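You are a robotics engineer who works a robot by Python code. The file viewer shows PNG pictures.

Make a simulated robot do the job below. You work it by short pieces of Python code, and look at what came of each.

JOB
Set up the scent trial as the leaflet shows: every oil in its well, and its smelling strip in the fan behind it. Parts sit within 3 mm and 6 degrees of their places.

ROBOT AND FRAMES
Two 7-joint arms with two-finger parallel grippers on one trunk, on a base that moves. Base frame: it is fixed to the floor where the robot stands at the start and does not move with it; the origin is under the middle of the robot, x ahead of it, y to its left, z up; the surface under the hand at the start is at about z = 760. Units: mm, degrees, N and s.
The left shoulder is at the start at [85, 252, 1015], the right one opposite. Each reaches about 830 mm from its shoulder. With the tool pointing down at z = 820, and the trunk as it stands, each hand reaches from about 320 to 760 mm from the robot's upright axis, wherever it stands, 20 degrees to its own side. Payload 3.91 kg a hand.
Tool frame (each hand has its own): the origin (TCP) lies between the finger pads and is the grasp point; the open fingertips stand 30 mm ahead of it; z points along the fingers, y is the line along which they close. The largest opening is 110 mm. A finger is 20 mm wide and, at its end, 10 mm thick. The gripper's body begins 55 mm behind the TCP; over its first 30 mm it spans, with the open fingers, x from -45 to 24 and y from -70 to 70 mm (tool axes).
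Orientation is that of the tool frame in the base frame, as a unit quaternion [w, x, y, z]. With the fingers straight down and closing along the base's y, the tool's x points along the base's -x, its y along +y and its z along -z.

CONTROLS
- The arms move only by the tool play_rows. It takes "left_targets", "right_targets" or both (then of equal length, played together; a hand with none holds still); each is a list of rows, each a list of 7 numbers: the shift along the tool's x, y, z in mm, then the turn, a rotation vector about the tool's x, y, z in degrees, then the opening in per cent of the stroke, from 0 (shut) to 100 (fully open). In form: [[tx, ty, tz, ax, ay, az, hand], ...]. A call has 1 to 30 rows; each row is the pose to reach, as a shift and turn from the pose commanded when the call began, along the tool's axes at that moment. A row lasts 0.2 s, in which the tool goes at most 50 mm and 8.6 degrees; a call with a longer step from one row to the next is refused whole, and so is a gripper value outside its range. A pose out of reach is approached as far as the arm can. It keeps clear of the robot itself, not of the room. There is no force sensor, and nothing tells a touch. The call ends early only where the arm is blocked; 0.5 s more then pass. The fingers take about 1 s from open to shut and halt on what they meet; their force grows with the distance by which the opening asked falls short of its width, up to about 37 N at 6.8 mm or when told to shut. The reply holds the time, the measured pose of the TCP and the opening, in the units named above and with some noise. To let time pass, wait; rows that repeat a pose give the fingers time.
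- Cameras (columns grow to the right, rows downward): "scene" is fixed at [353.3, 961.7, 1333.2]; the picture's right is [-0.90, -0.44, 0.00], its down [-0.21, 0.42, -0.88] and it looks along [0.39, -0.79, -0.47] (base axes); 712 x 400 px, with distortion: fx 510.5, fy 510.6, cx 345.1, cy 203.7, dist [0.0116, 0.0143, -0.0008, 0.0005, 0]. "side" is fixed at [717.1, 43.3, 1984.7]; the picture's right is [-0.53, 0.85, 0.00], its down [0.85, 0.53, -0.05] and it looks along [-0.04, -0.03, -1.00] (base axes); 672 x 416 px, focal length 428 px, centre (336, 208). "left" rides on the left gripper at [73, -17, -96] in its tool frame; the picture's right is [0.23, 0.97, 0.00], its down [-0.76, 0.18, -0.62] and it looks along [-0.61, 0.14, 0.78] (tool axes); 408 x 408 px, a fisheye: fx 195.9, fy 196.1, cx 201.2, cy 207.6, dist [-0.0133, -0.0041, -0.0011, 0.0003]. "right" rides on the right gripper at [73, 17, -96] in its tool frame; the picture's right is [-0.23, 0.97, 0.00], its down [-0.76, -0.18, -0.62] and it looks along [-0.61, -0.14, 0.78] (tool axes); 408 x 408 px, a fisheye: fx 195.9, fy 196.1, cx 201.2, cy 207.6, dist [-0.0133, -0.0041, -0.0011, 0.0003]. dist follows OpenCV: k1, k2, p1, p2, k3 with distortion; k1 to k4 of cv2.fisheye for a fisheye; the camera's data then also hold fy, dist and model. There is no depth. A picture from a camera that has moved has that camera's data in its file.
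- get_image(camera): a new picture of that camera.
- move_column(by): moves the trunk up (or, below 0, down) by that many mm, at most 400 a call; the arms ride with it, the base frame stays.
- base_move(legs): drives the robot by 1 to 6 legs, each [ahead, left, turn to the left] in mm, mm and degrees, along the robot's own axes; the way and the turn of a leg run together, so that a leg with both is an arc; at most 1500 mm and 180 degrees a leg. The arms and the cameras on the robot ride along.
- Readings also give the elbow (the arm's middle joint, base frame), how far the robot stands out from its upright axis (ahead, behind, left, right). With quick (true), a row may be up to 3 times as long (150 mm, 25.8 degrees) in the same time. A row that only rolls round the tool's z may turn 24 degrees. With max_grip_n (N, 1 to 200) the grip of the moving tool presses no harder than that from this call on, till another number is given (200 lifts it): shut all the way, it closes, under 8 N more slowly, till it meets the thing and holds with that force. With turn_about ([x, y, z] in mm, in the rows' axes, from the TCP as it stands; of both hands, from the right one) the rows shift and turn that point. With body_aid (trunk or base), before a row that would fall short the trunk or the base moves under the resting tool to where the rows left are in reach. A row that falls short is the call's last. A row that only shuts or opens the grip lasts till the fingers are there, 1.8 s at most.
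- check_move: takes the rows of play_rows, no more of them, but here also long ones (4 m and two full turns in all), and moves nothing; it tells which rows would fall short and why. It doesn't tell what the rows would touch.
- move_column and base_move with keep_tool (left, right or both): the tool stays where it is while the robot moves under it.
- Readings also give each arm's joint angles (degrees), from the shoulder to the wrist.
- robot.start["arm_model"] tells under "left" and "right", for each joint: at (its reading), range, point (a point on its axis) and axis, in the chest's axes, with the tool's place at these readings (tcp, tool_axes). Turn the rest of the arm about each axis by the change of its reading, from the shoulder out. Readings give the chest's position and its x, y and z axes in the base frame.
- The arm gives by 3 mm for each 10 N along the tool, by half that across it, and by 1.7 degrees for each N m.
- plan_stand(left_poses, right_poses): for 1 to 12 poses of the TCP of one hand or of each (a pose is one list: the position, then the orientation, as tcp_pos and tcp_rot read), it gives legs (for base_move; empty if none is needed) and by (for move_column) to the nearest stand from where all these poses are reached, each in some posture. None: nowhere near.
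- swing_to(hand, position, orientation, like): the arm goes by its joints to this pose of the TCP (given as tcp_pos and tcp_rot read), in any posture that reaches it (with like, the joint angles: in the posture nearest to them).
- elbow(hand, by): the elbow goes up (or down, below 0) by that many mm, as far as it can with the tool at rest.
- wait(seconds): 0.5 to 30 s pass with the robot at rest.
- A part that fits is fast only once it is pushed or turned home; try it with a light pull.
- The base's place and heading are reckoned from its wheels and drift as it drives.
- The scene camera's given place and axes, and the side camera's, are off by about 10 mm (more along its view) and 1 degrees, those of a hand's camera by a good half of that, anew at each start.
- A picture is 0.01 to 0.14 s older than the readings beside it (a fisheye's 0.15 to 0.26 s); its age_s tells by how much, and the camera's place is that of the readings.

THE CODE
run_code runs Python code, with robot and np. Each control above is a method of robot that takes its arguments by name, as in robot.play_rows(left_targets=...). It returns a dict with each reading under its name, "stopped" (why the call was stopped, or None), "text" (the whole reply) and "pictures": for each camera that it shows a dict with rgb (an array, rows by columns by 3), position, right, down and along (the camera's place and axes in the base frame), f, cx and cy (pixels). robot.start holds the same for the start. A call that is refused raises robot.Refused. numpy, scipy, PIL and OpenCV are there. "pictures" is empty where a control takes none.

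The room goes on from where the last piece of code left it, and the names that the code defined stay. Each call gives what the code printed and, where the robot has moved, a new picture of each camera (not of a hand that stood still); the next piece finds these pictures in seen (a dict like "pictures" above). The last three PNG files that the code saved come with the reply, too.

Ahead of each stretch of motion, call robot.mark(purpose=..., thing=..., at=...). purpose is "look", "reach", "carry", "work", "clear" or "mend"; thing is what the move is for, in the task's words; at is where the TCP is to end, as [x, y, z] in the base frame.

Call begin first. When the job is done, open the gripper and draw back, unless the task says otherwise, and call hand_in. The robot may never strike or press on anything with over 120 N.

Request:
begin()

```text
The code runs in /workdir/runs/start0.
t: 0.0
left_tcp_pos: [355.1, 297.0, 1039.6]
left_tcp_rot: [0.001, 0.0, 1.0, 0.0]
left_finger_gap: 110.1
left_joint angles: [27.8, 125.7, 35.6, 125.3, 133.3, -88.1, 48.4]
left_elbow: [135.6, 511.3, 1221.3]
right_tcp_pos: [488.6, -62.2, 1078.5]
right_tcp_rot: [0.0, -0.001, 1.0, 0.0]
right_finger_gap: 110.1
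right_joint angles: [143.8, 16.6, -70.8, 84.8, -72.5, 115.2, -104.8]
right_elbow: [387.8, -318.1, 1129.7]
trunk travel left (down, up): [-275.0, 239.0]
robot x, y, heading: [2.4, 6.3, 0.3]
stands out: [534.0, 319.0, 592.0, 394.0]
chest position: [69.4, 0.8, 1026.5]
chest axes: [[0.82, 0.0, -0.5723], [0.0, 1.0, 0.0], [0.5723, 0.0, 0.82]]
at 0 s; pictures: scene, right, left, side
```

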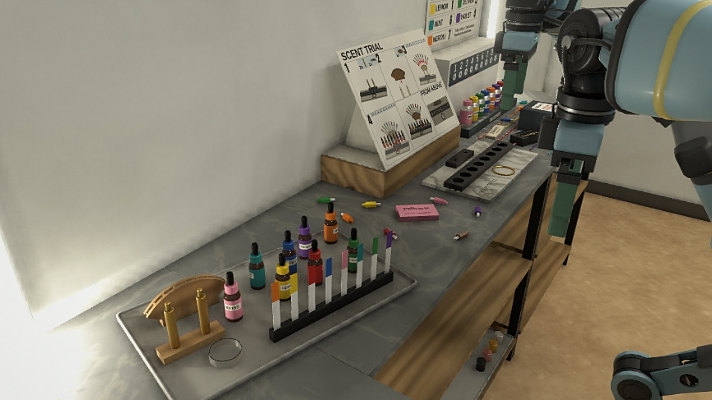

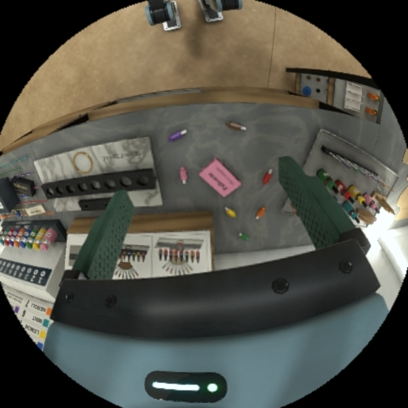

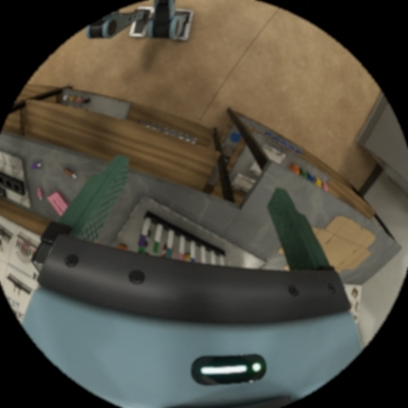

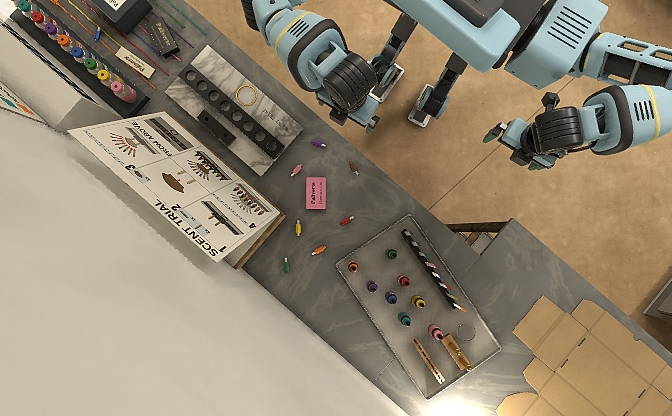

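```python
import numpy as np, cv2
from PIL import Image
print(robot.start.keys())
for k,p in robot.start['pictures'].items():
    print(k,{a:(b if a!='rgb' else b.shape) for a,b in p.items()})
print(robot.start['arm_model'])
def crop(img,x0,y0,x1,y1,s,name):
    im=Image.fromarray(img[y0:y1,x0:x1]).resize((int((x1-x0)*s),int((y1-y0)*s)),Image.BICUBIC)
    im.save(name)
P=robot.start['pictures']
crop(P['scene']['rgb'],320,20,480,180,7,'a.png')
crop(P['scene']['rgb'],110,180,430,400,4,'b.png')
crop(P['side']['rgb'],60,30,320,280,5,'c.png')
```

```text
dict_keys(['stopped', 'text', 't', 'left_tcp_pos', 'left_tcp_rot', 'left_finger_gap', 'left_joint angles', 'left_elbow', 'right_tcp_pos', 'right_tcp_rot', 'right_finger_gap', 'right_joint angles', 'right_elbow', 'trunk travel left (down, up)', 'robot x, y, heading', 'stands out', 'chest position', 'chest axes', 'pictures', 'arm_model'])
scene {'position': array([ 353.3,  961.7, 1333.2]), 'right': array([-0.8967, -0.4426,  0.    ]), 'down': array([-0.2097,  0.425 , -0.8806]), 'along': array([ 0.3897, -0.7896, -0.4739]), 'f': 510.5, 'cx': 345.1, 'cy': 203.7, 'fy': 510.6, 'dist': array([ 0.0116,  0.0143, -0.0008,  0.0005,  0.    ]), 'model': 'radial', 'age_s': 0.095, 'rgb': (400, 712, 3)}
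right {'position': array([ 416.3,  -46. , 1174.2]), 'right': array([2.261e-01, 9.741e-01, 7.000e-04]), 'down': array([ 0.7615, -0.1773,  0.6234]), 'along': array([ 0.6074, -0.1404, -0.7819]), 'f': 195.9, 'cx': 201.2, 'cy': 207.6, 'fy': 196.1, 'dist': array([-0.0133, -0.0041, -0.0011,  0.0003]), 'model': 'fisheye', 'age_s': 0.191, 'rgb': (408, 408, 3)}
left {'position': array([ 284.9,  279.4, 1135.1]), 'right': array([-2.272e-01,  9.739e-01,  5.000e-04]), 'down': array([0.761 , 0.1773, 0.6241]), 'along': array([ 0.6077,  0.1421, -0.7813]), 'f': 195.9, 'cx': 201.2, 'cy': 207.6, 'fy': 196.1, 'dist': array([-0.0133, -0.0041, -0.0011,  0.0003]), 'model': 'fisheye', 'age_s': 0.17, 'rgb': (408, 408, 3)}
side {'position': array([ 717.1,   43.3, 1984.7]), 'right': array([-0.5294,  0.8484,  0.    ]), 'down': array([ 0.8473,  0.5287, -0.0509]), 'along': array([-0.0431, -0.0269, -0.9987]), 'f': 427.7, 'cx': 336.0, 'cy': 208.0, 'age_s': 0.089, 'rgb': (416, 672, 3)}
{'left': {'at': [27.8, 125.66, 35.63, 125.29, 133.26, -88.11, 48.35], 'range': [[-66.0, 170.0], [-23.0, 147.0], [-147.0, 147.0], [2.0, 144.0], [-164.0, 164.0], [-115.0, 115.0], [-172.0, 172.0]], 'point': [[20.0, 182.0, 0.0], [20.0, 252.0, 0.0], [-7.1, 333.1, 51.5], [-55.5, 512.2, 195.6], [1.9, 452.8, 256.7], [119.6, 296.9, 330.5], [151.1, 296.9, 285.5]], 'axis': [[0.0, -1.0, 0.0], [0.8846, 0.0, 0.4664], [0.2719, -0.8125, -0.5157], [0.8233, 0.4738, -0.3125], [-0.5637, 0.7466, -0.3533], [-0.6122, -0.6648, -0.428], [-0.5727, -0.0004, 0.8198]], 'slides': [False, False, False, False, False, False, False], 'tcp': [228.4, 296.9, 174.8], 'tool_axes': [[-0.8198, -0.0004, -0.5727], [-0.0006, 1.0, 0.0001], [0.5727, 0.0004, -0.8198]]}, 'right': {'at': [143.83, 16.64, -70.8, 84.81, -72.47, 115.16, -104.79], 'range': [[-66.0, 170.0], [-23.0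, 147.0], [-147.0, 147.0], [2.0, 144.0], [-164.0, 164.0], [-115.0, 115.0], [-172.0, 172.0]], 'point': [[20.0, -182.0, 0.0], [20.0, -252.0, 0.0], [76.5, -280.6, 77.2], [205.0, -320.2, 269.8], [216.9, -245.2, 339.0], [205.5, -62.4, 439.5], [237.1, -62.4, 394.4]], 'axis': [[0.0, -1.0, 0.0], [0.8072, 0.0, -0.5902], [0.5655, -0.2864, 0.7734], [-0.8179, -0.3151, 0.4813], [-0.0542, 0.8752, 0.4808], [-0.7925, 0.2552, -0.5539], [0.5729, 0.0, -0.8197]], 'slides': [False, False, False, False, False, False, False], 'tcp': [314.4, -62.4, 283.7], 'tool_axes': [[-0.8197, -0.0001, -0.5729], [-0.0001, 1.0, -0.0001], [0.5729, 0.0, -0.8197]]}}
at 0 s; pictures: a.png, b.png, c.png
```

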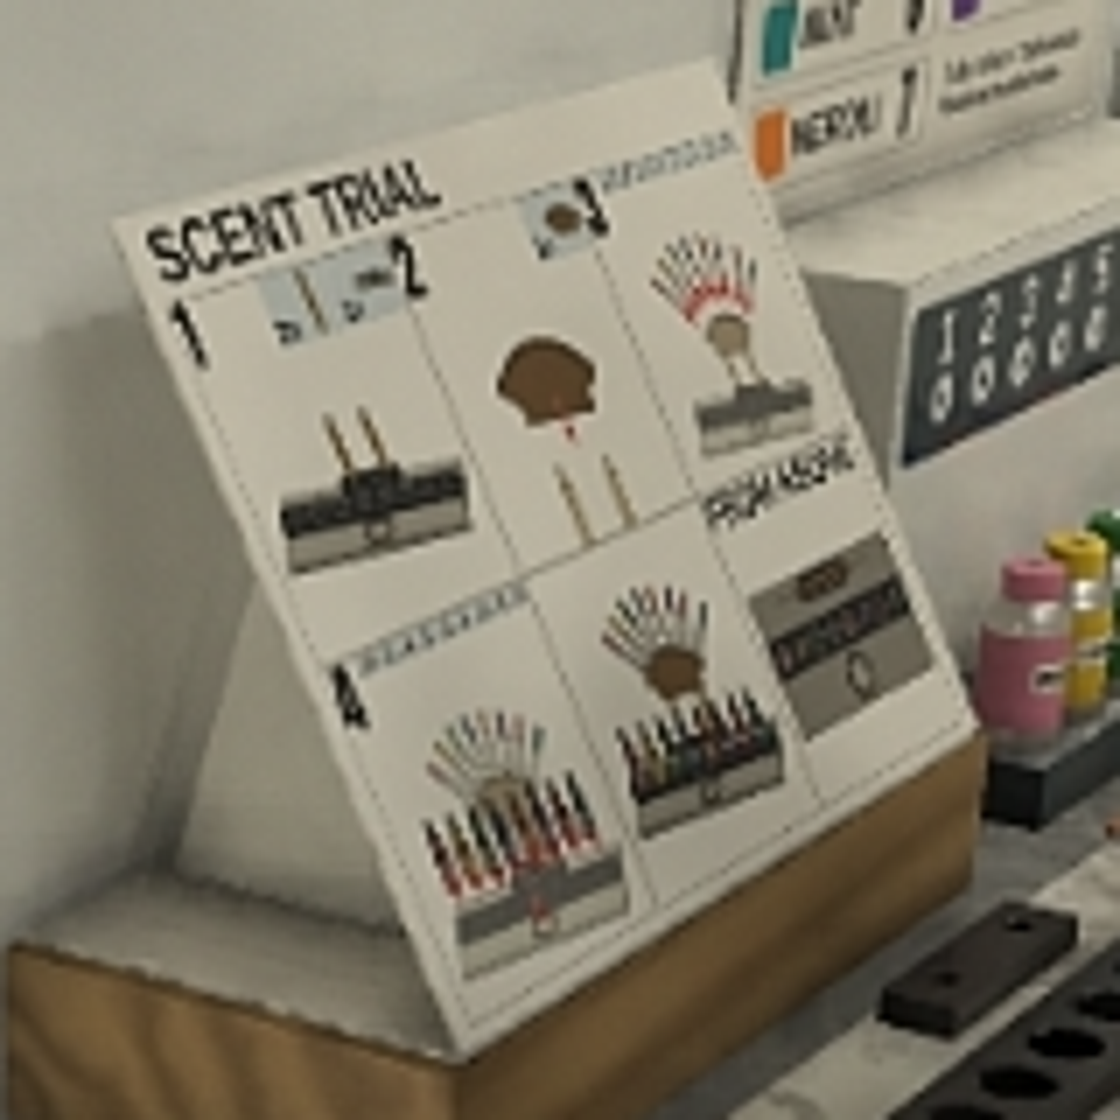

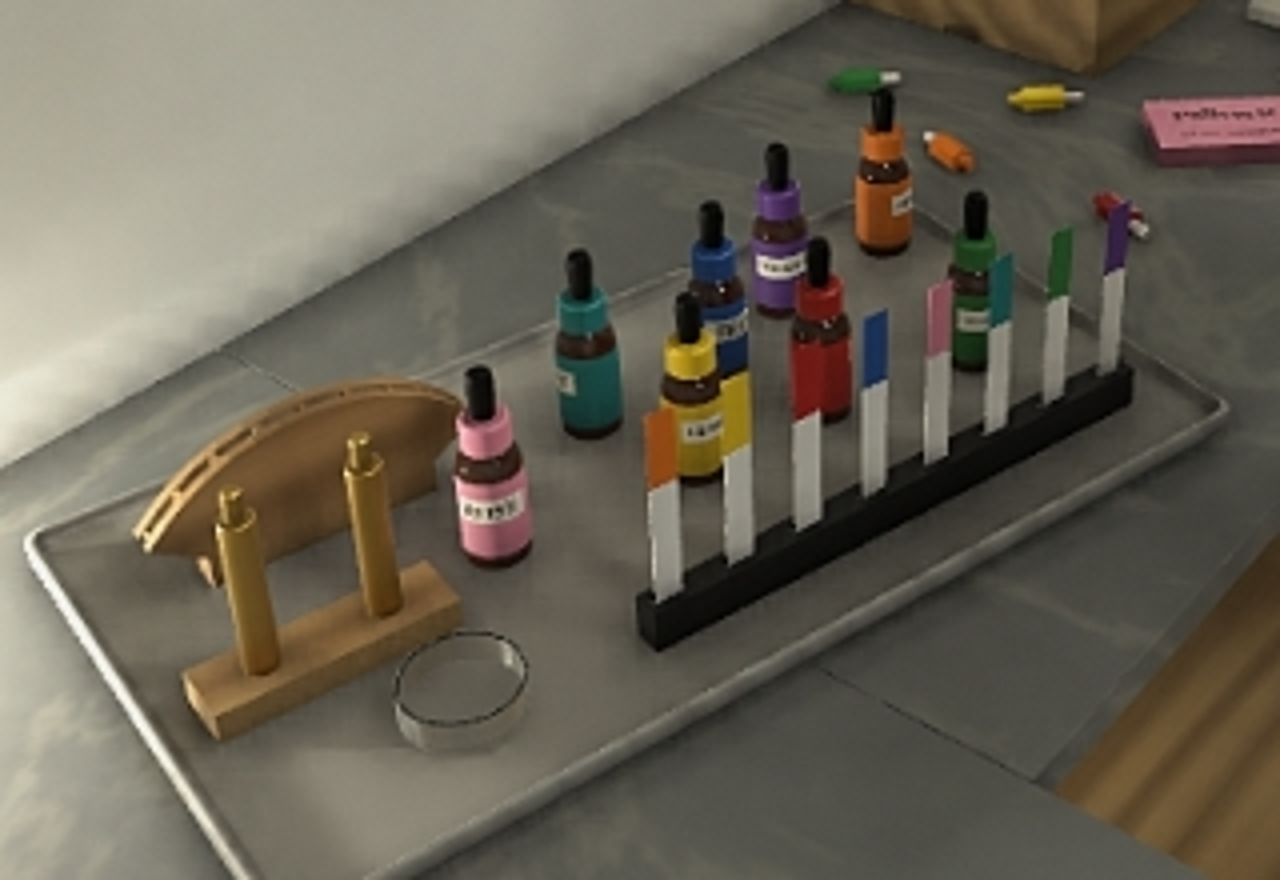

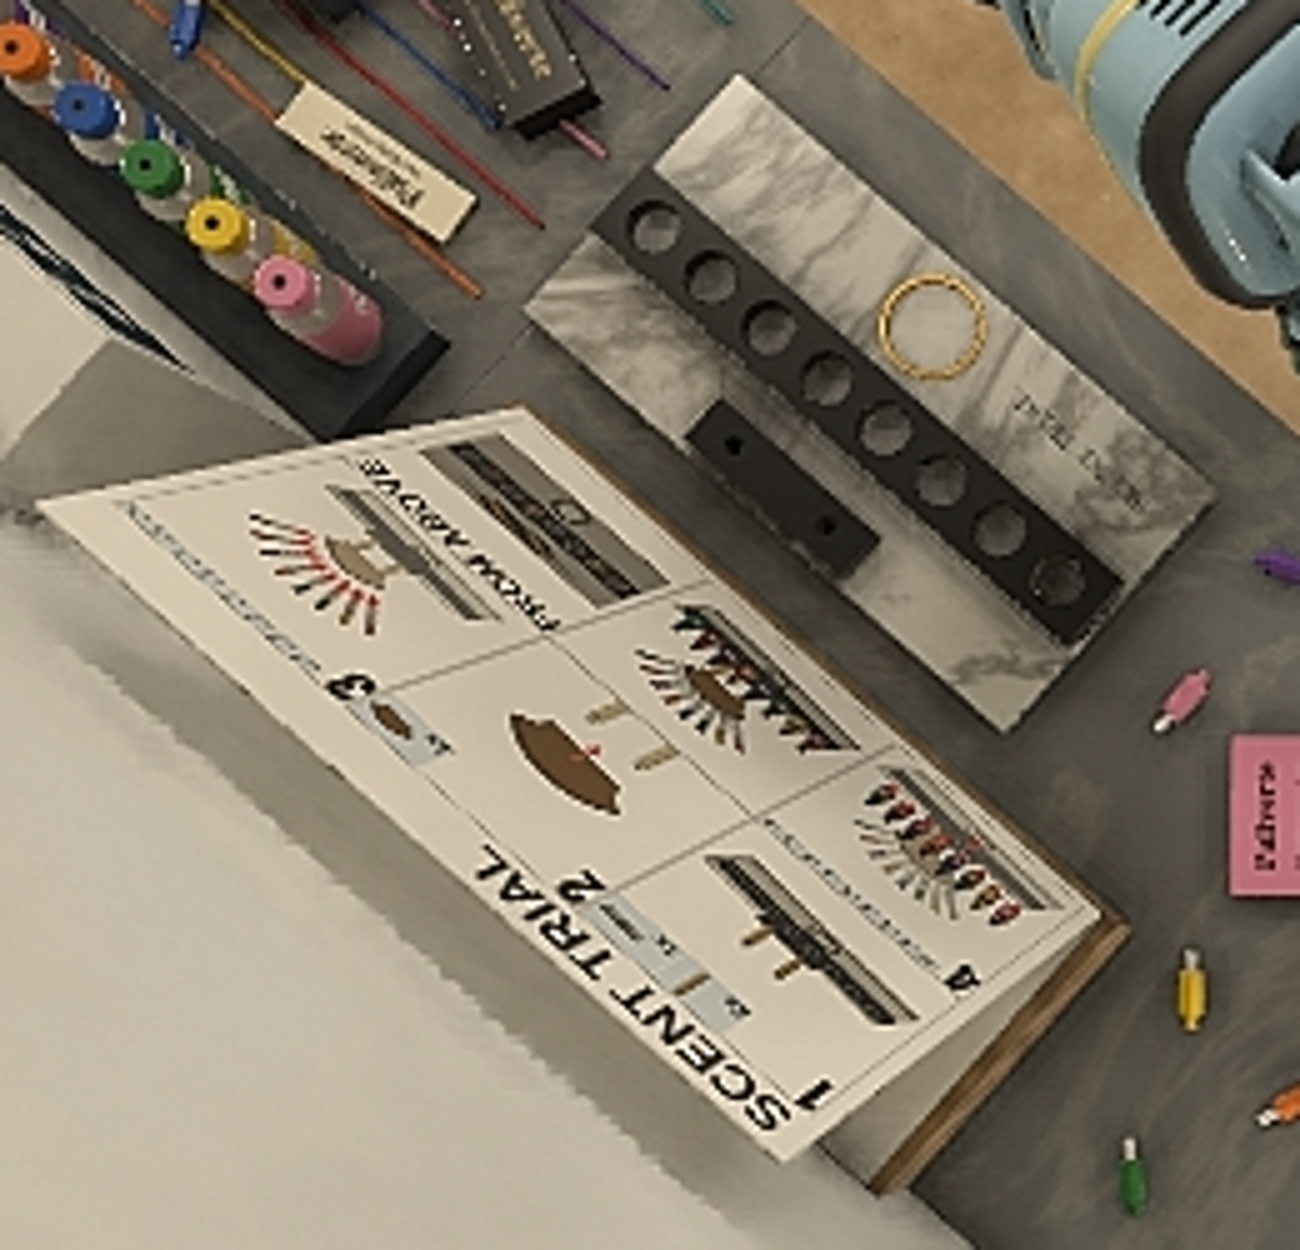

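```python
import time
def avg(cam,n=8):
    ims=[];p=None
    for i in range(n):
        r=robot.get_image(camera=cam)
        p=r['pictures'][cam]; ims.append(p['rgb'].astype(np.float32))
    q=dict(p); q['rgb']=np.clip(np.mean(ims,0)+.5,0,255).astype(np.uint8); q['f32']=np.mean(ims,0)
    return q
A0={c:avg(c,10) for c in ['scene','side','left','right']}
crop(A0['scene']['rgb'],400,0,560,200,6,'a.png')
crop(A0['right']['rgb'],0,120,240,360,5,'b.png')
crop(A0['side']['rgb'],320,200,520,416,6,'c.png')
print(robot.get_image(camera='side')['text'])
```

```text
taken
at 0 s; pictures: a.png, b.png, c.png
```

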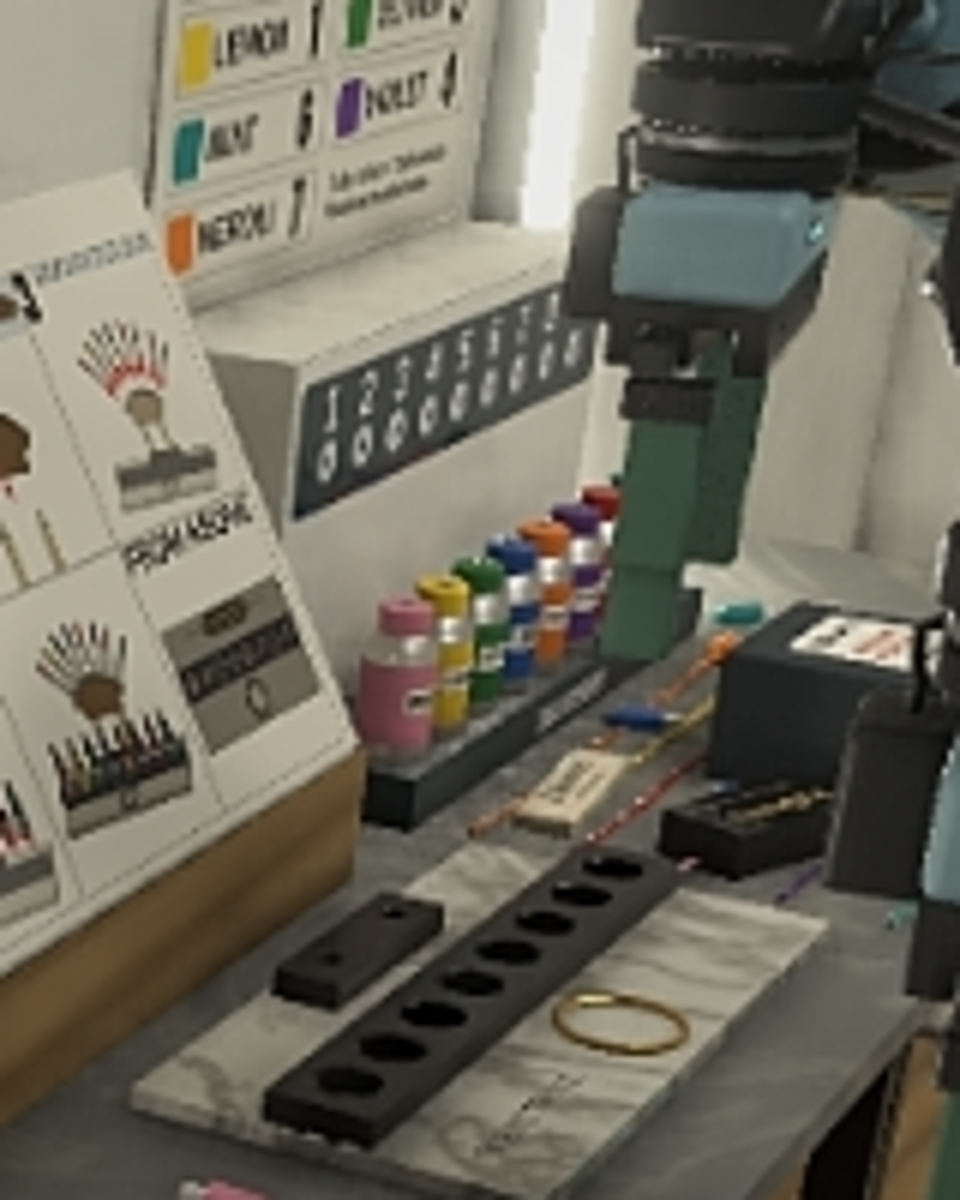

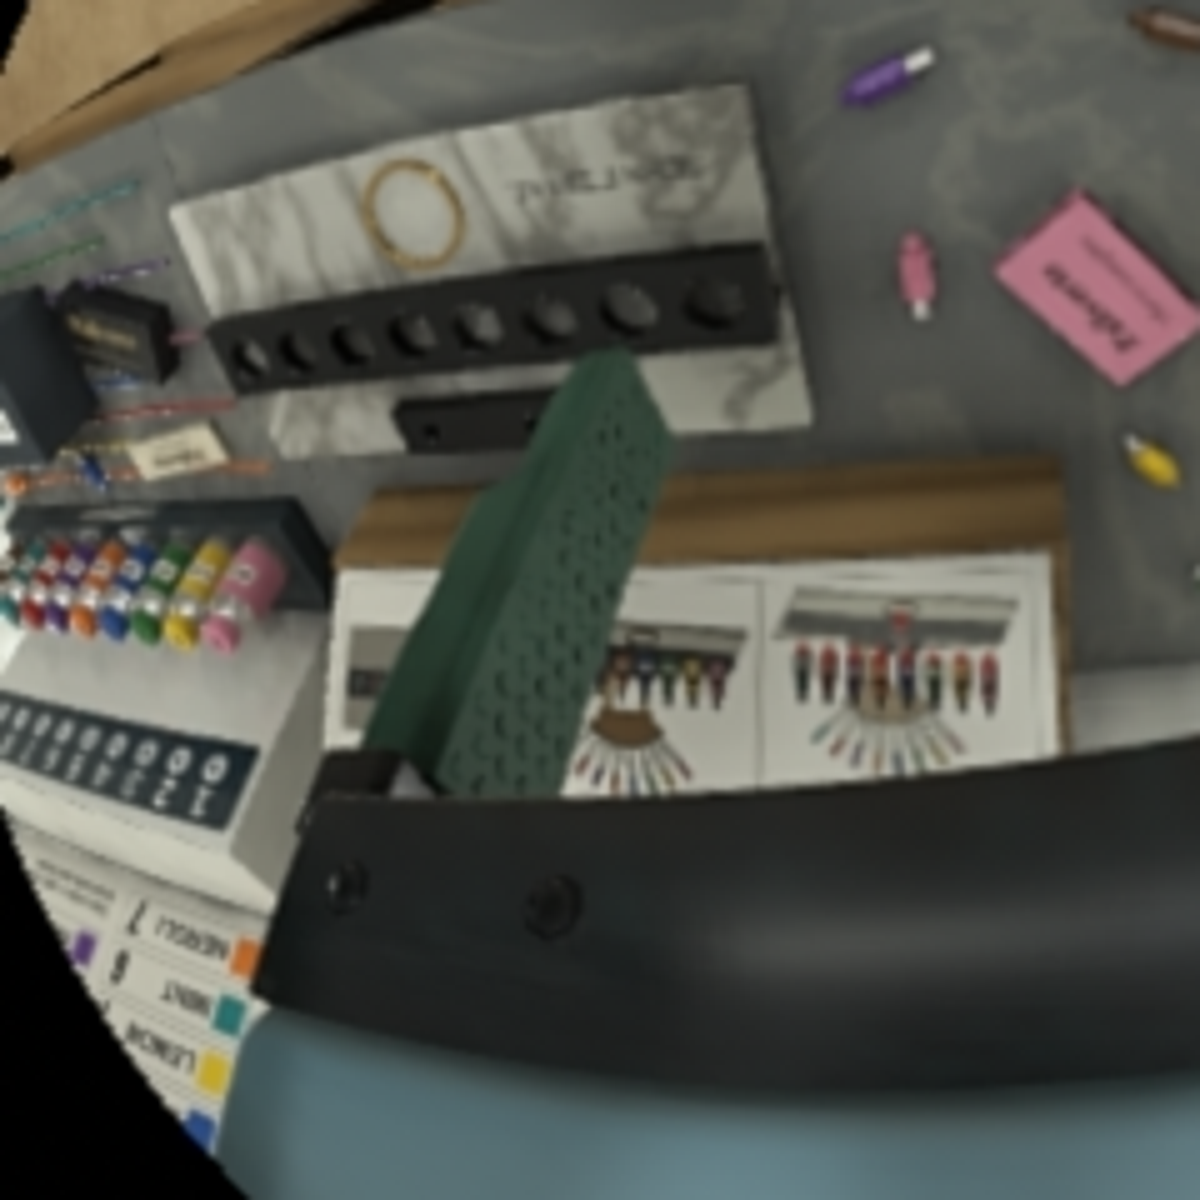

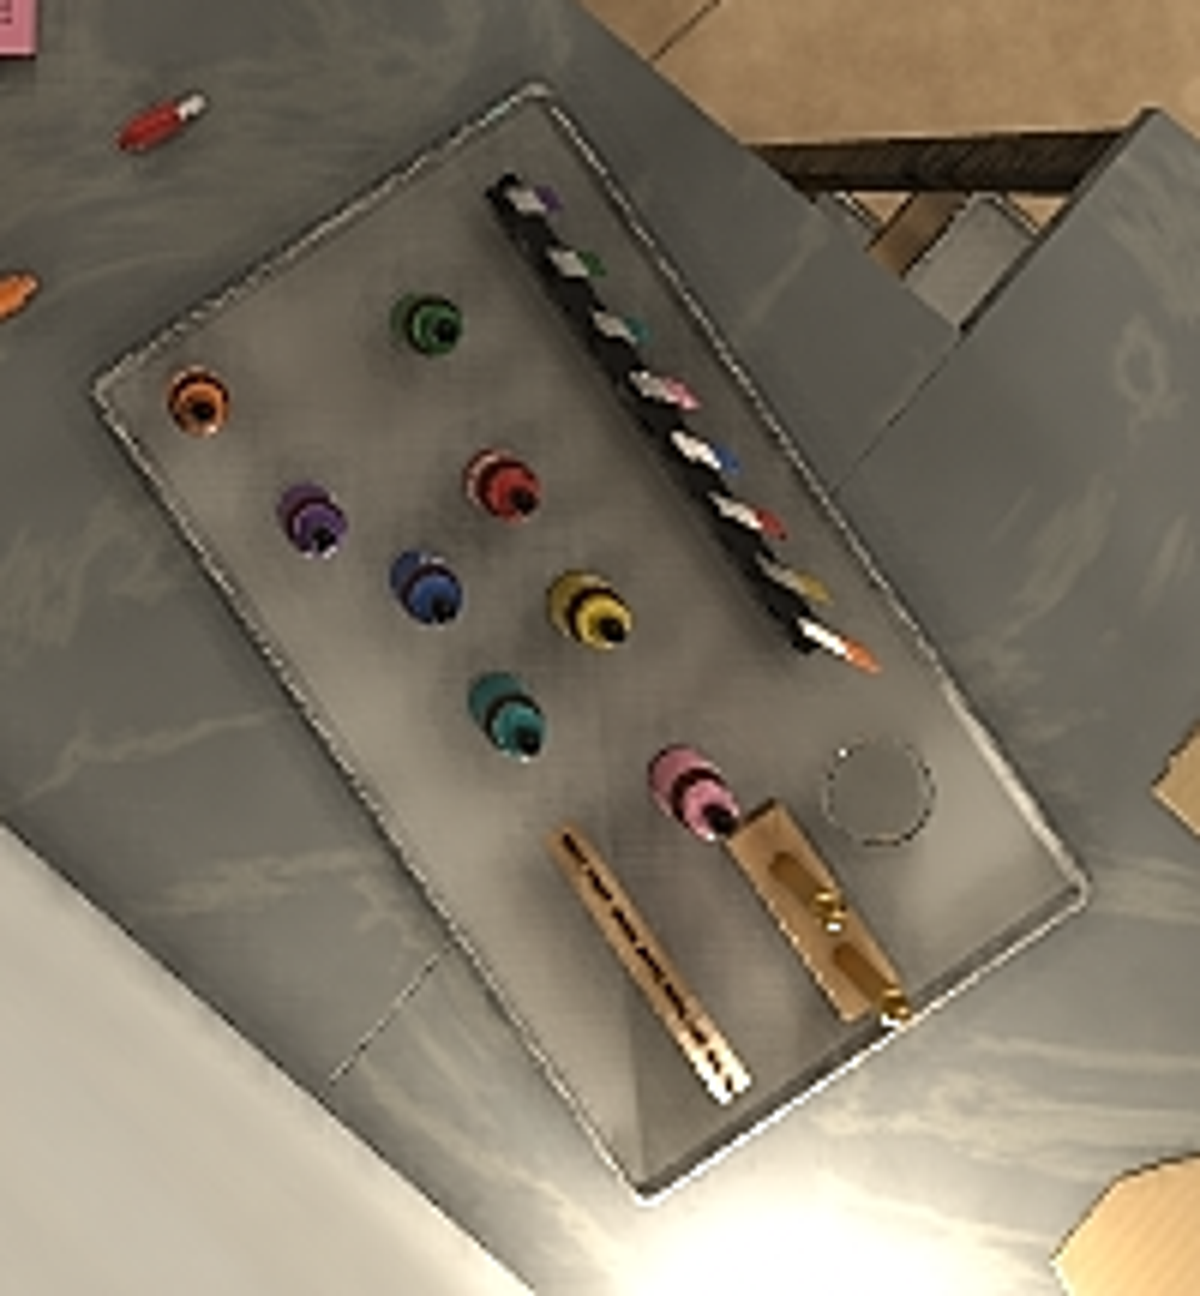

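```python
from scipy.spatial.transform import Rotation as Rot
def camR(p): 
    R=np.array([p['right'],p['down'],p['along']],float)
    u,s,vt=np.linalg.svd(R); return u@vt
def proj(p,X):
    X=np.asarray(X,float); sh=X.shape[:-1]; X=X.reshape(-1,3)
    c=(X-p['position'])@camR(p).T
    fx=p['f']; fy=p.get('fy',fx); m=p.get('model')
    if m=='fisheye':
        r=np.hypot(c[:,0],c[:,1])+1e-12; th=np.arctan2(r,c[:,2]); k=p['dist']
        td=th*(1+k[0]*th**2+k[1]*th**4+k[2]*th**6+k[3]*th**8)
        x=c[:,0]/r*td; y=c[:,1]/r*td
    else:
        x=c[:,0]/c[:,2]; y=c[:,1]/c[:,2]
        if m=='radial':
            k1,k2,p1,p2,k3=p['dist']; r2=x*x+y*y; d=1+k1*r2+k2*r2**2+k3*r2**3
            x,y=x*d+2*p1*x*y+p2*(r2+2*x*x), y*d+p1*(r2+2*y*y)+2*p2*x*y
    return np.stack([fx*x+p['cx'],fy*y+p['cy']],-1).reshape(*sh,2)
def ray(p,uv):
    uv=np.asarray(uv,float); sh=uv.shape[:-1]; uv=uv.reshape(-1,2)
    fx=p['f']; fy=p.get('fy',fx); m=p.get('model')
    x=(uv[:,0]-p['cx'])/fx; y=(uv[:,1]-p['cy'])/fy
    if m=='fisheye':
        td=np.hypot(x,y)+1e-12; th=td.copy(); k=p['dist']
        for i in range(20): th=td/(1+k[0]*th**2+k[1]*th**4+k[2]*th**6+k[3]*th**8)
        c=np.stack([x/td*np.sin(th),y/td*np.sin(th),np.cos(th)],-1)
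    else:
        if m=='radial':
            k1,k2,p1,p2,k3=p['dist']; x0,y0=x.copy(),y.copy()
            for i in range(20):
                r2=x*x+y*y; d=1+k1*r2+k2*r2**2+k3*r2**3
                x,y=(x0-2*p1*x*y-p2*(r2+2*x*x))/d,(y0-p1*(r2+2*y*y)-2*p2*x*y)/d
        c=np.stack([x,y,np.ones_like(x)],-1); c/=np.linalg.norm(c,axis=1,keepdims=True)
    return (c@camR(p)).reshape(*sh,3)
def onz(p,uv,z):
    d=ray(p,uv); t=(z-p['position'][2])/d[...,2]
    return p['position']+d*t[...,None]
def tri(obs):
    A=np.zeros((3,3));b=np.zeros(3)
    for p,uv in obs:
        d=ray(p,uv); M=np.eye(3)-np.outer(d,d); A+=M; b+=M@p['position']
    X=np.linalg.solve(A,b)
    return X,[np.round(proj(p,X)-np.array(uv),2) for p,uv in obs]
def planeview(p,o,ex,ey,w,h,s):
    # o: world point at top-left; ex, ey unit axes; w,h mm; s px/mm
    u,v=np.meshgrid((np.arange(int(w*s))+.5)/s,(np.arange(int(h*s))+.5)/s)
    X=np.asarray(o,float)+u[...,None]*np.asarray(ex,float)+v[...,None]*np.asarray(ey,float)
    uv=proj(p,X).astype(np.float32)
    return cv2.remap(p['rgb'],uv[...,0],uv[...,1],cv2.INTER_CUBIC)
def topview(p,x0,x1,y0,y1,z,s,grid=50):
    # up = +x, left = +y
    im=planeview(p,[x1,y1,z],[0,-1,0],[-1,0,0],y1-y0,x1-x0,s).copy()
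    if grid:
        ov=im.copy()
        for x in range(int(np.ceil(x0/grid)*grid),int(x1)+1,grid):
            r=int((x1-x)*s); cv2.line(ov,(0,r),(im.shape[1],r),(0,255,255),1); cv2.putText(im,str(x),(2,r-2),0,.45,(255,255,0),1); cv2.putText(ov,str(x),(2,r-2),0,.45,(255,255,0),1)
        for y in range(int(np.ceil(y0/grid)*grid),int(y1)+1,grid):
            c=int((y1-y)*s); cv2.line(ov,(c,0),(c,im.shape[0]),(0,255,255),1); cv2.putText(im,str(y),(c+2,12),0,.45,(255,255,0),1); cv2.putText(ov,str(y),(c+2,12),0,.45,(255,255,0),1)
        im=cv2.addWeighted(im,.75,ov,.25,0)
    return im
def save(im,n): Image.fromarray(im).save(n)
save(topview(A0['side'],200,1000,-700,800,760,1.0,100),'a.png')
save(topview(A0['scene'],200,1000,-700,800,760,1.0,100),'b.png')
save(topview(A0['right'],200,1000,-700,800,760,1.0,100),'c.png')
```

```text
at 0 s; pictures: a.png, b.png, c.png
```

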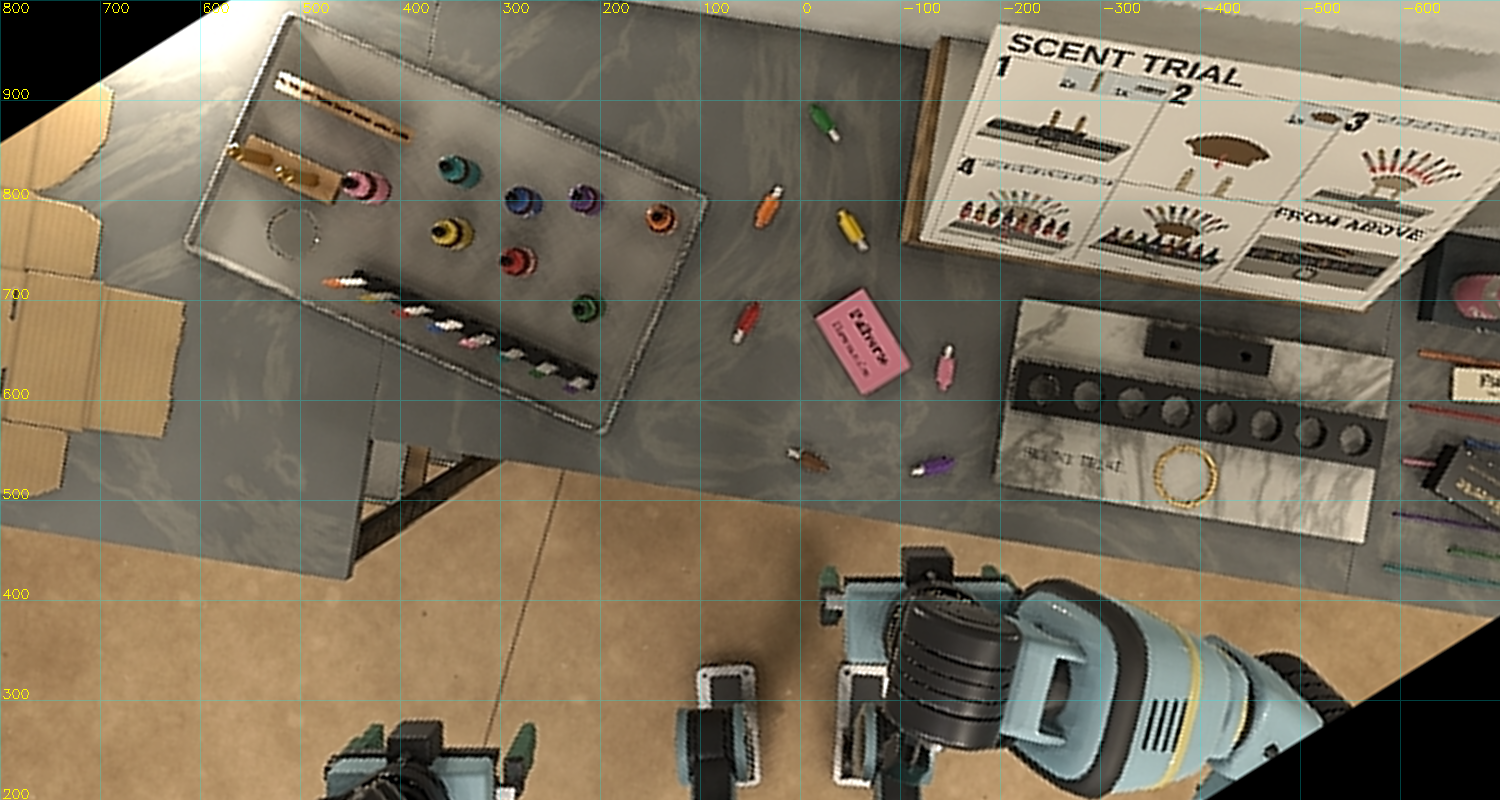

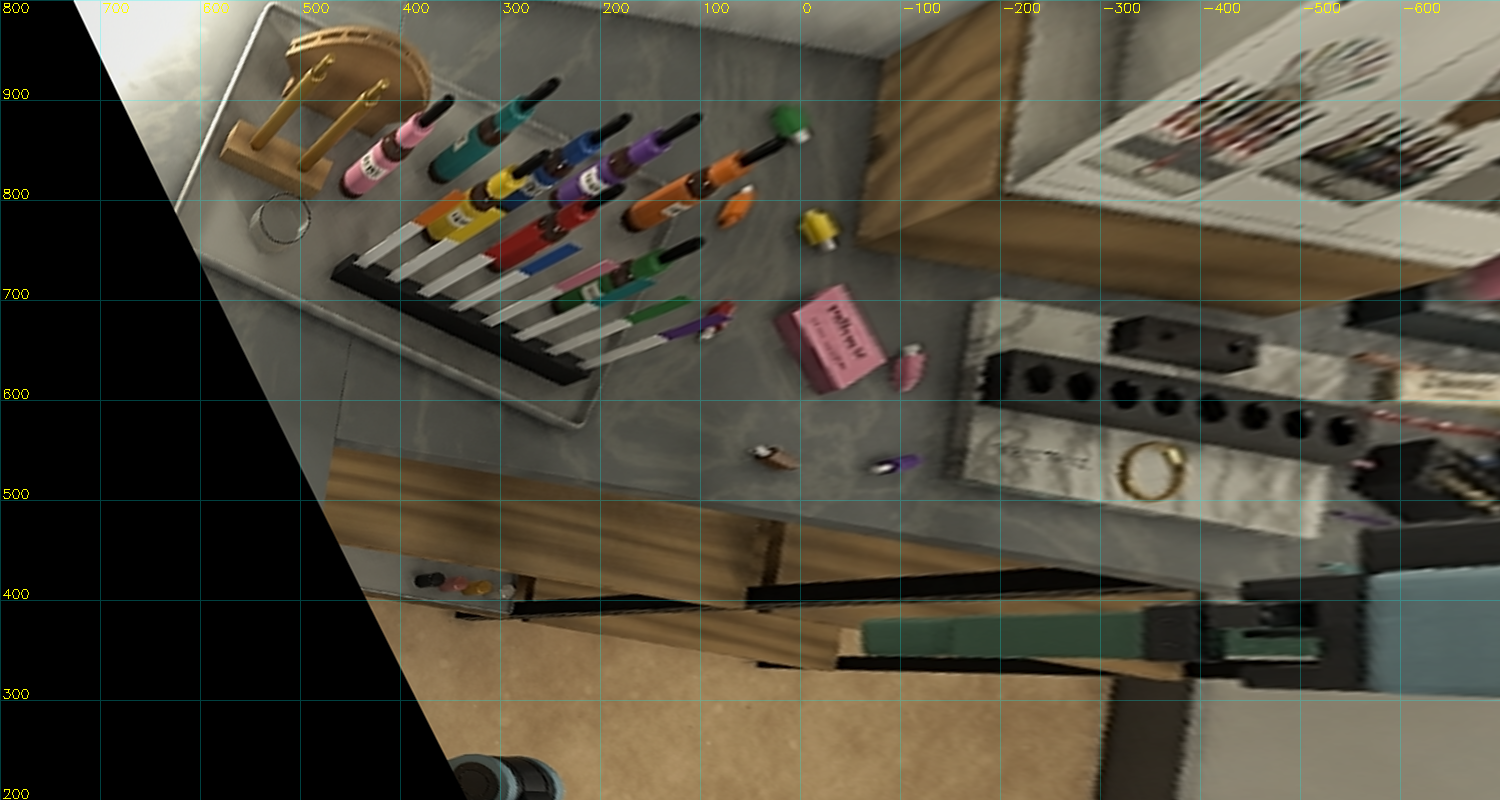

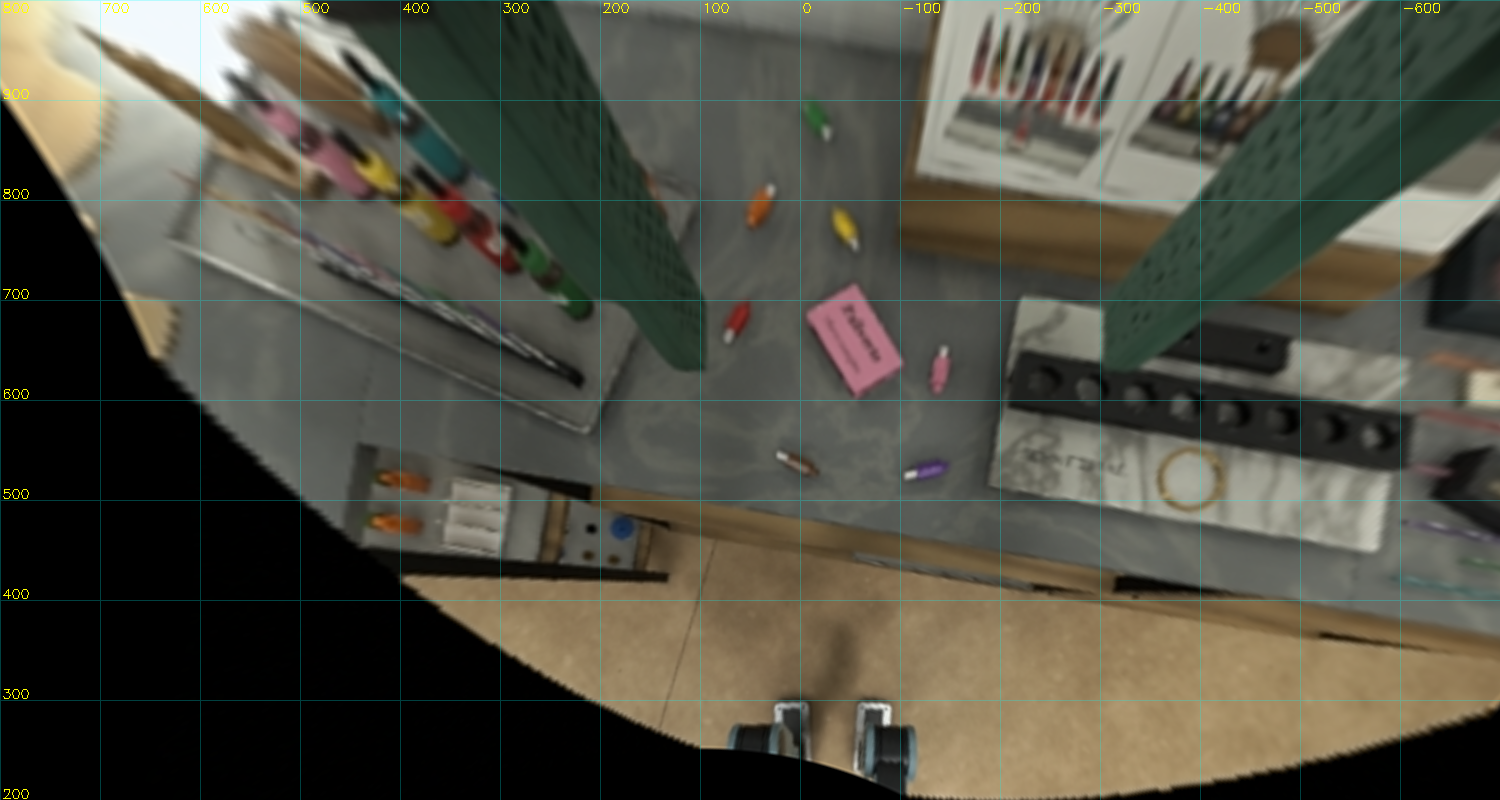

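```python
# leaflet corners
sc={'TL':(320+110/7,20+217/7),'TR':(320+712/7,20+60/7),'BR':(320+978/7,20+728/7),'BL':(320+457/7,20+1060/7)}
sd={'TL':(60+783/5,30+1163/5),'TR':(60+37/5,30+503/5),'BR':(60+522/5,30+405/5),'BL':(60+1100/5,30+912/5)}
LC={}
for k in sc:
    X,e=tri([(A0['scene'],np.array(sc[k])-.5),(A0['side'],np.array(sd[k])-.5)]); LC[k]=X; print(k,X.round(0),e)
def rect(p,c,W=1400,H=1000):
    src=np.float32([np.array(c[k])-.5 for k in ['TL','TR','BR','BL']]); dst=np.float32([[0,0],[W,0],[W,H],[0,H]])
    return cv2.warpPerspective(p['rgb'],cv2.getPerspectiveTransform(src,dst),(W,H),flags=cv2.INTER_CUBIC)
save(rect(A0['scene'],sc),'a.png'); save(rect(A0['side'],sd),'b.png')
ex=LC['TR']-LC['TL']; W=np.linalg.norm(ex); ex/=W; ey=LC['BL']-LC['TL']; H=np.linalg.norm(ey); ey/=H; print(W,H,ex,ey)
save(planeview(A0['right'],LC['TL']+ey*120-ex*30,ex,ey,W+60,H-90,3),'c.png')
```

```text
TL [ 913. -133. 1080.] [array([2.31, 0.24]), array([-0.37,  2.6 ])]
TR [ 847. -560. 1073.] [array([ 1.79, -0.12]), array([-0.49,  2.39])]
BR [ 696. -537.  808.] [array([ 2.23, -0.21]), array([-0.53,  2.35])]
BL [ 765. -112.  809.] [array([3.27, 0.05]), array([-0.52,  2.87])]
432.98850822412567 309.955740584469 [-0.15310677 -0.98806232 -0.01706347] [-0.47788227  0.0674135  -0.87583329]
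at 0 s; pictures: a.png, b.png, c.png
```

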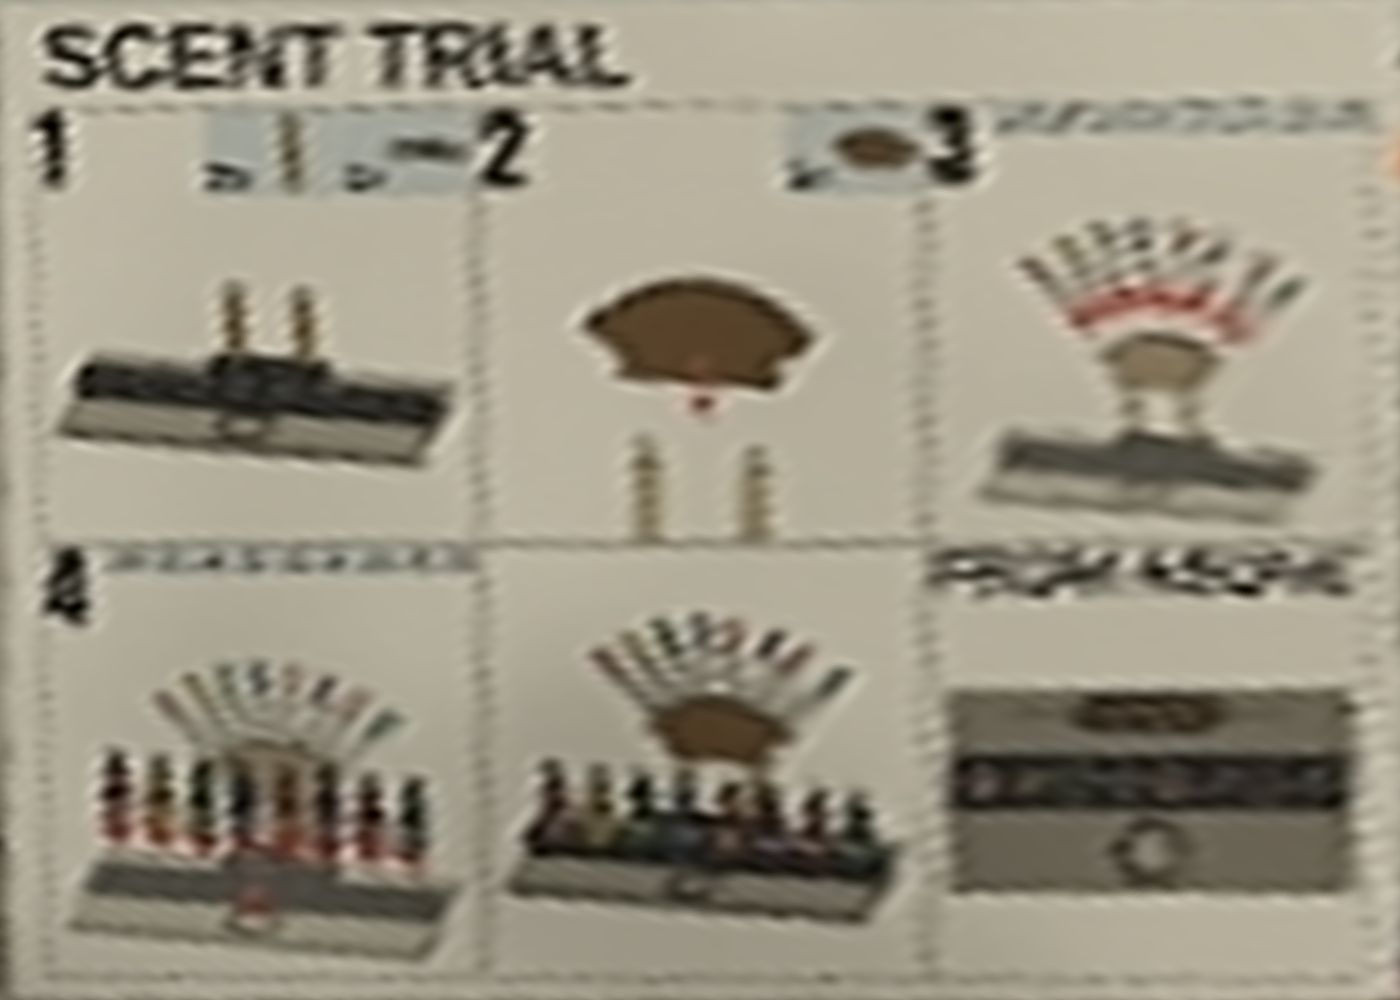

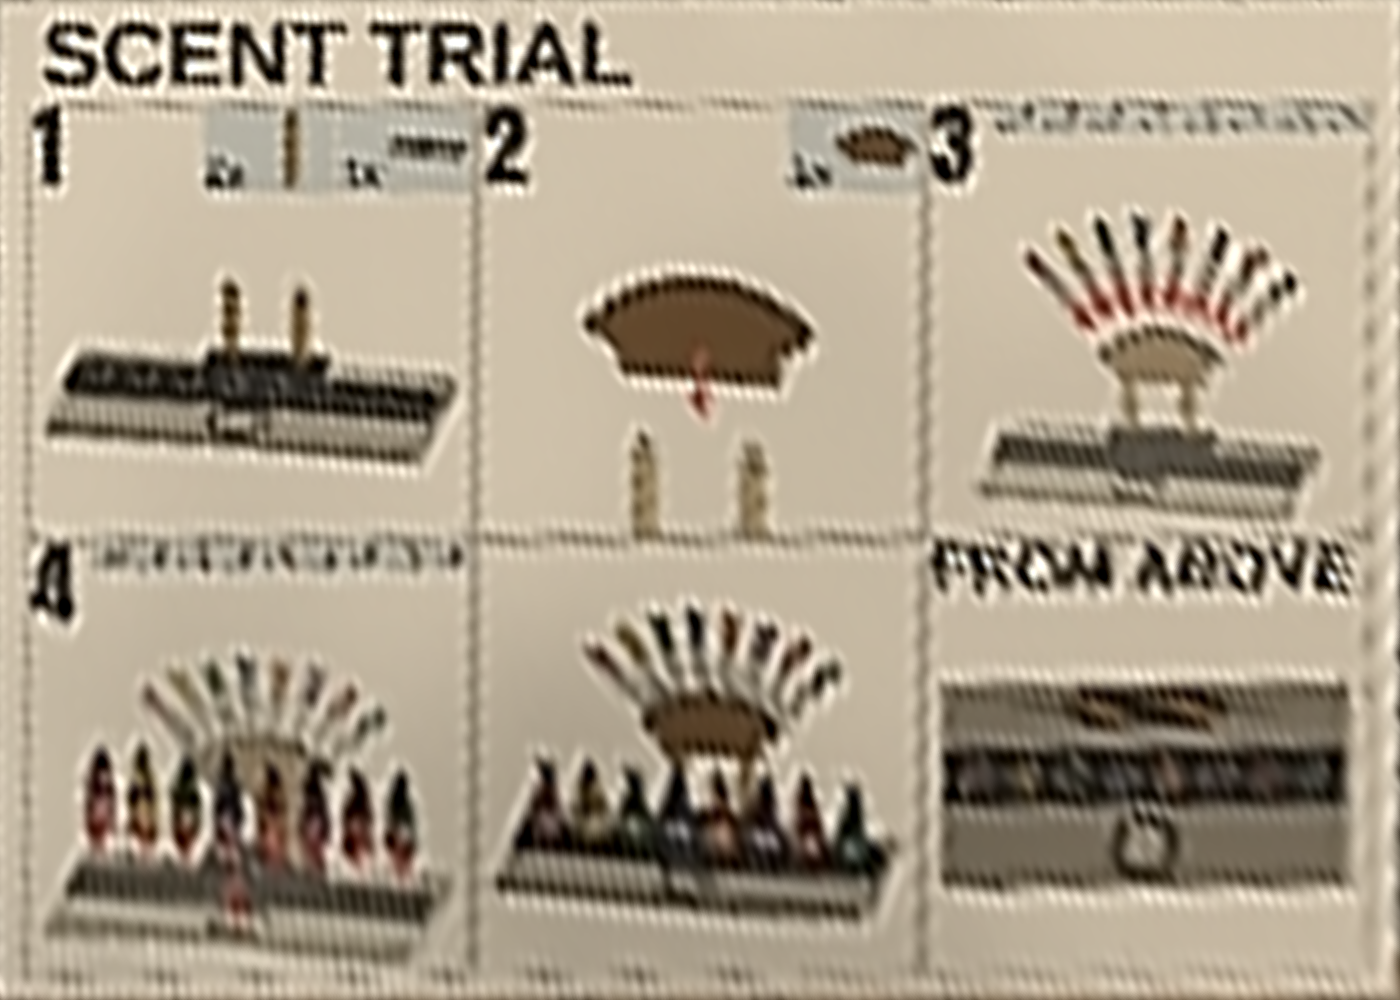

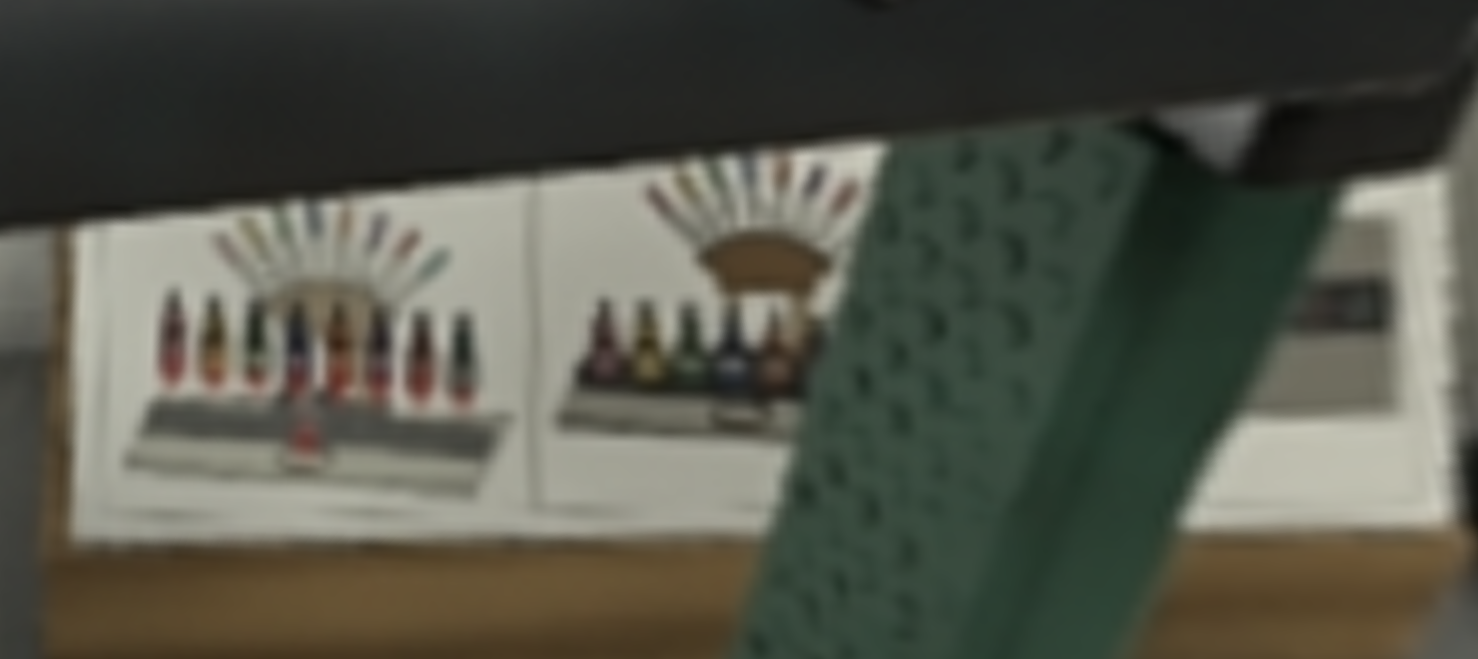

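```python
crop(A0['side']['rgb'],230,0,672,260,3.2,'a.png')
crop(A0['scene']['rgb'],400,100,712,400,4,'b.png')
crop(A0['left']['rgb'],0,0,408,300,3.4,'c.png')
def quat(R): 
    q=Rot.from_matrix(R).as_quat(); return [q[3],q[0],q[1],q[2]]
def q2R(q): return Rot.from_quat([q[1],q[2],q[3],q[0]]).as_matrix()
Rdown=np.array([[-1,0,0],[0,1,0],[0,0,-1.]]).T
def Rz(a): return Rot.from_euler('z',a,degrees=True).as_matrix()
def Ry(a): return Rot.from_euler('y',a,degrees=True).as_matrix()
def Rx(a): return Rot.from_euler('x',a,degrees=True).as_matrix()
def tool(yaw,tilt=0,roll=0): return Rz(yaw)@Ry(-tilt)@Rdown@Rz(roll)
def pose(p,R): return [float(v) for v in p]+[float(v) for v in quat(R)]
for hand in ['left_poses','right_poses']:
  for tilt in [0,30,45]:
    ps=[pose([835,520,850],tool(40,tilt)),pose([640,-445,860],tool(-50,tilt)),pose([560,-555,840],tool(-55,tilt))]
    r=robot.plan_stand(**{hand:ps}); print(hand,tilt,r['text'])
```

```text
left_poses 0 legs: None
by: None
left_poses 30 legs: [[150.0, 0.0, 0.0], [0.0, 0.0, -60.0]]
by: 0.0
left_poses 45 legs: [[150.0, 0.0, 0.0], [0.0, 0.0, -60.0]]
by: 0.0
right_poses 0 legs: None
by: None
right_poses 30 legs: [[225.0, 225.0, 0.0], [0.0, 0.0, 30.0]]
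by: 0.0
right_poses 45 legs: [[225.0, 225.0, 0.0], [0.0, 0.0, 30.0]]
by: 0.0
at 0 s; pictures: scene, side, a.png, b.png, c.png
```

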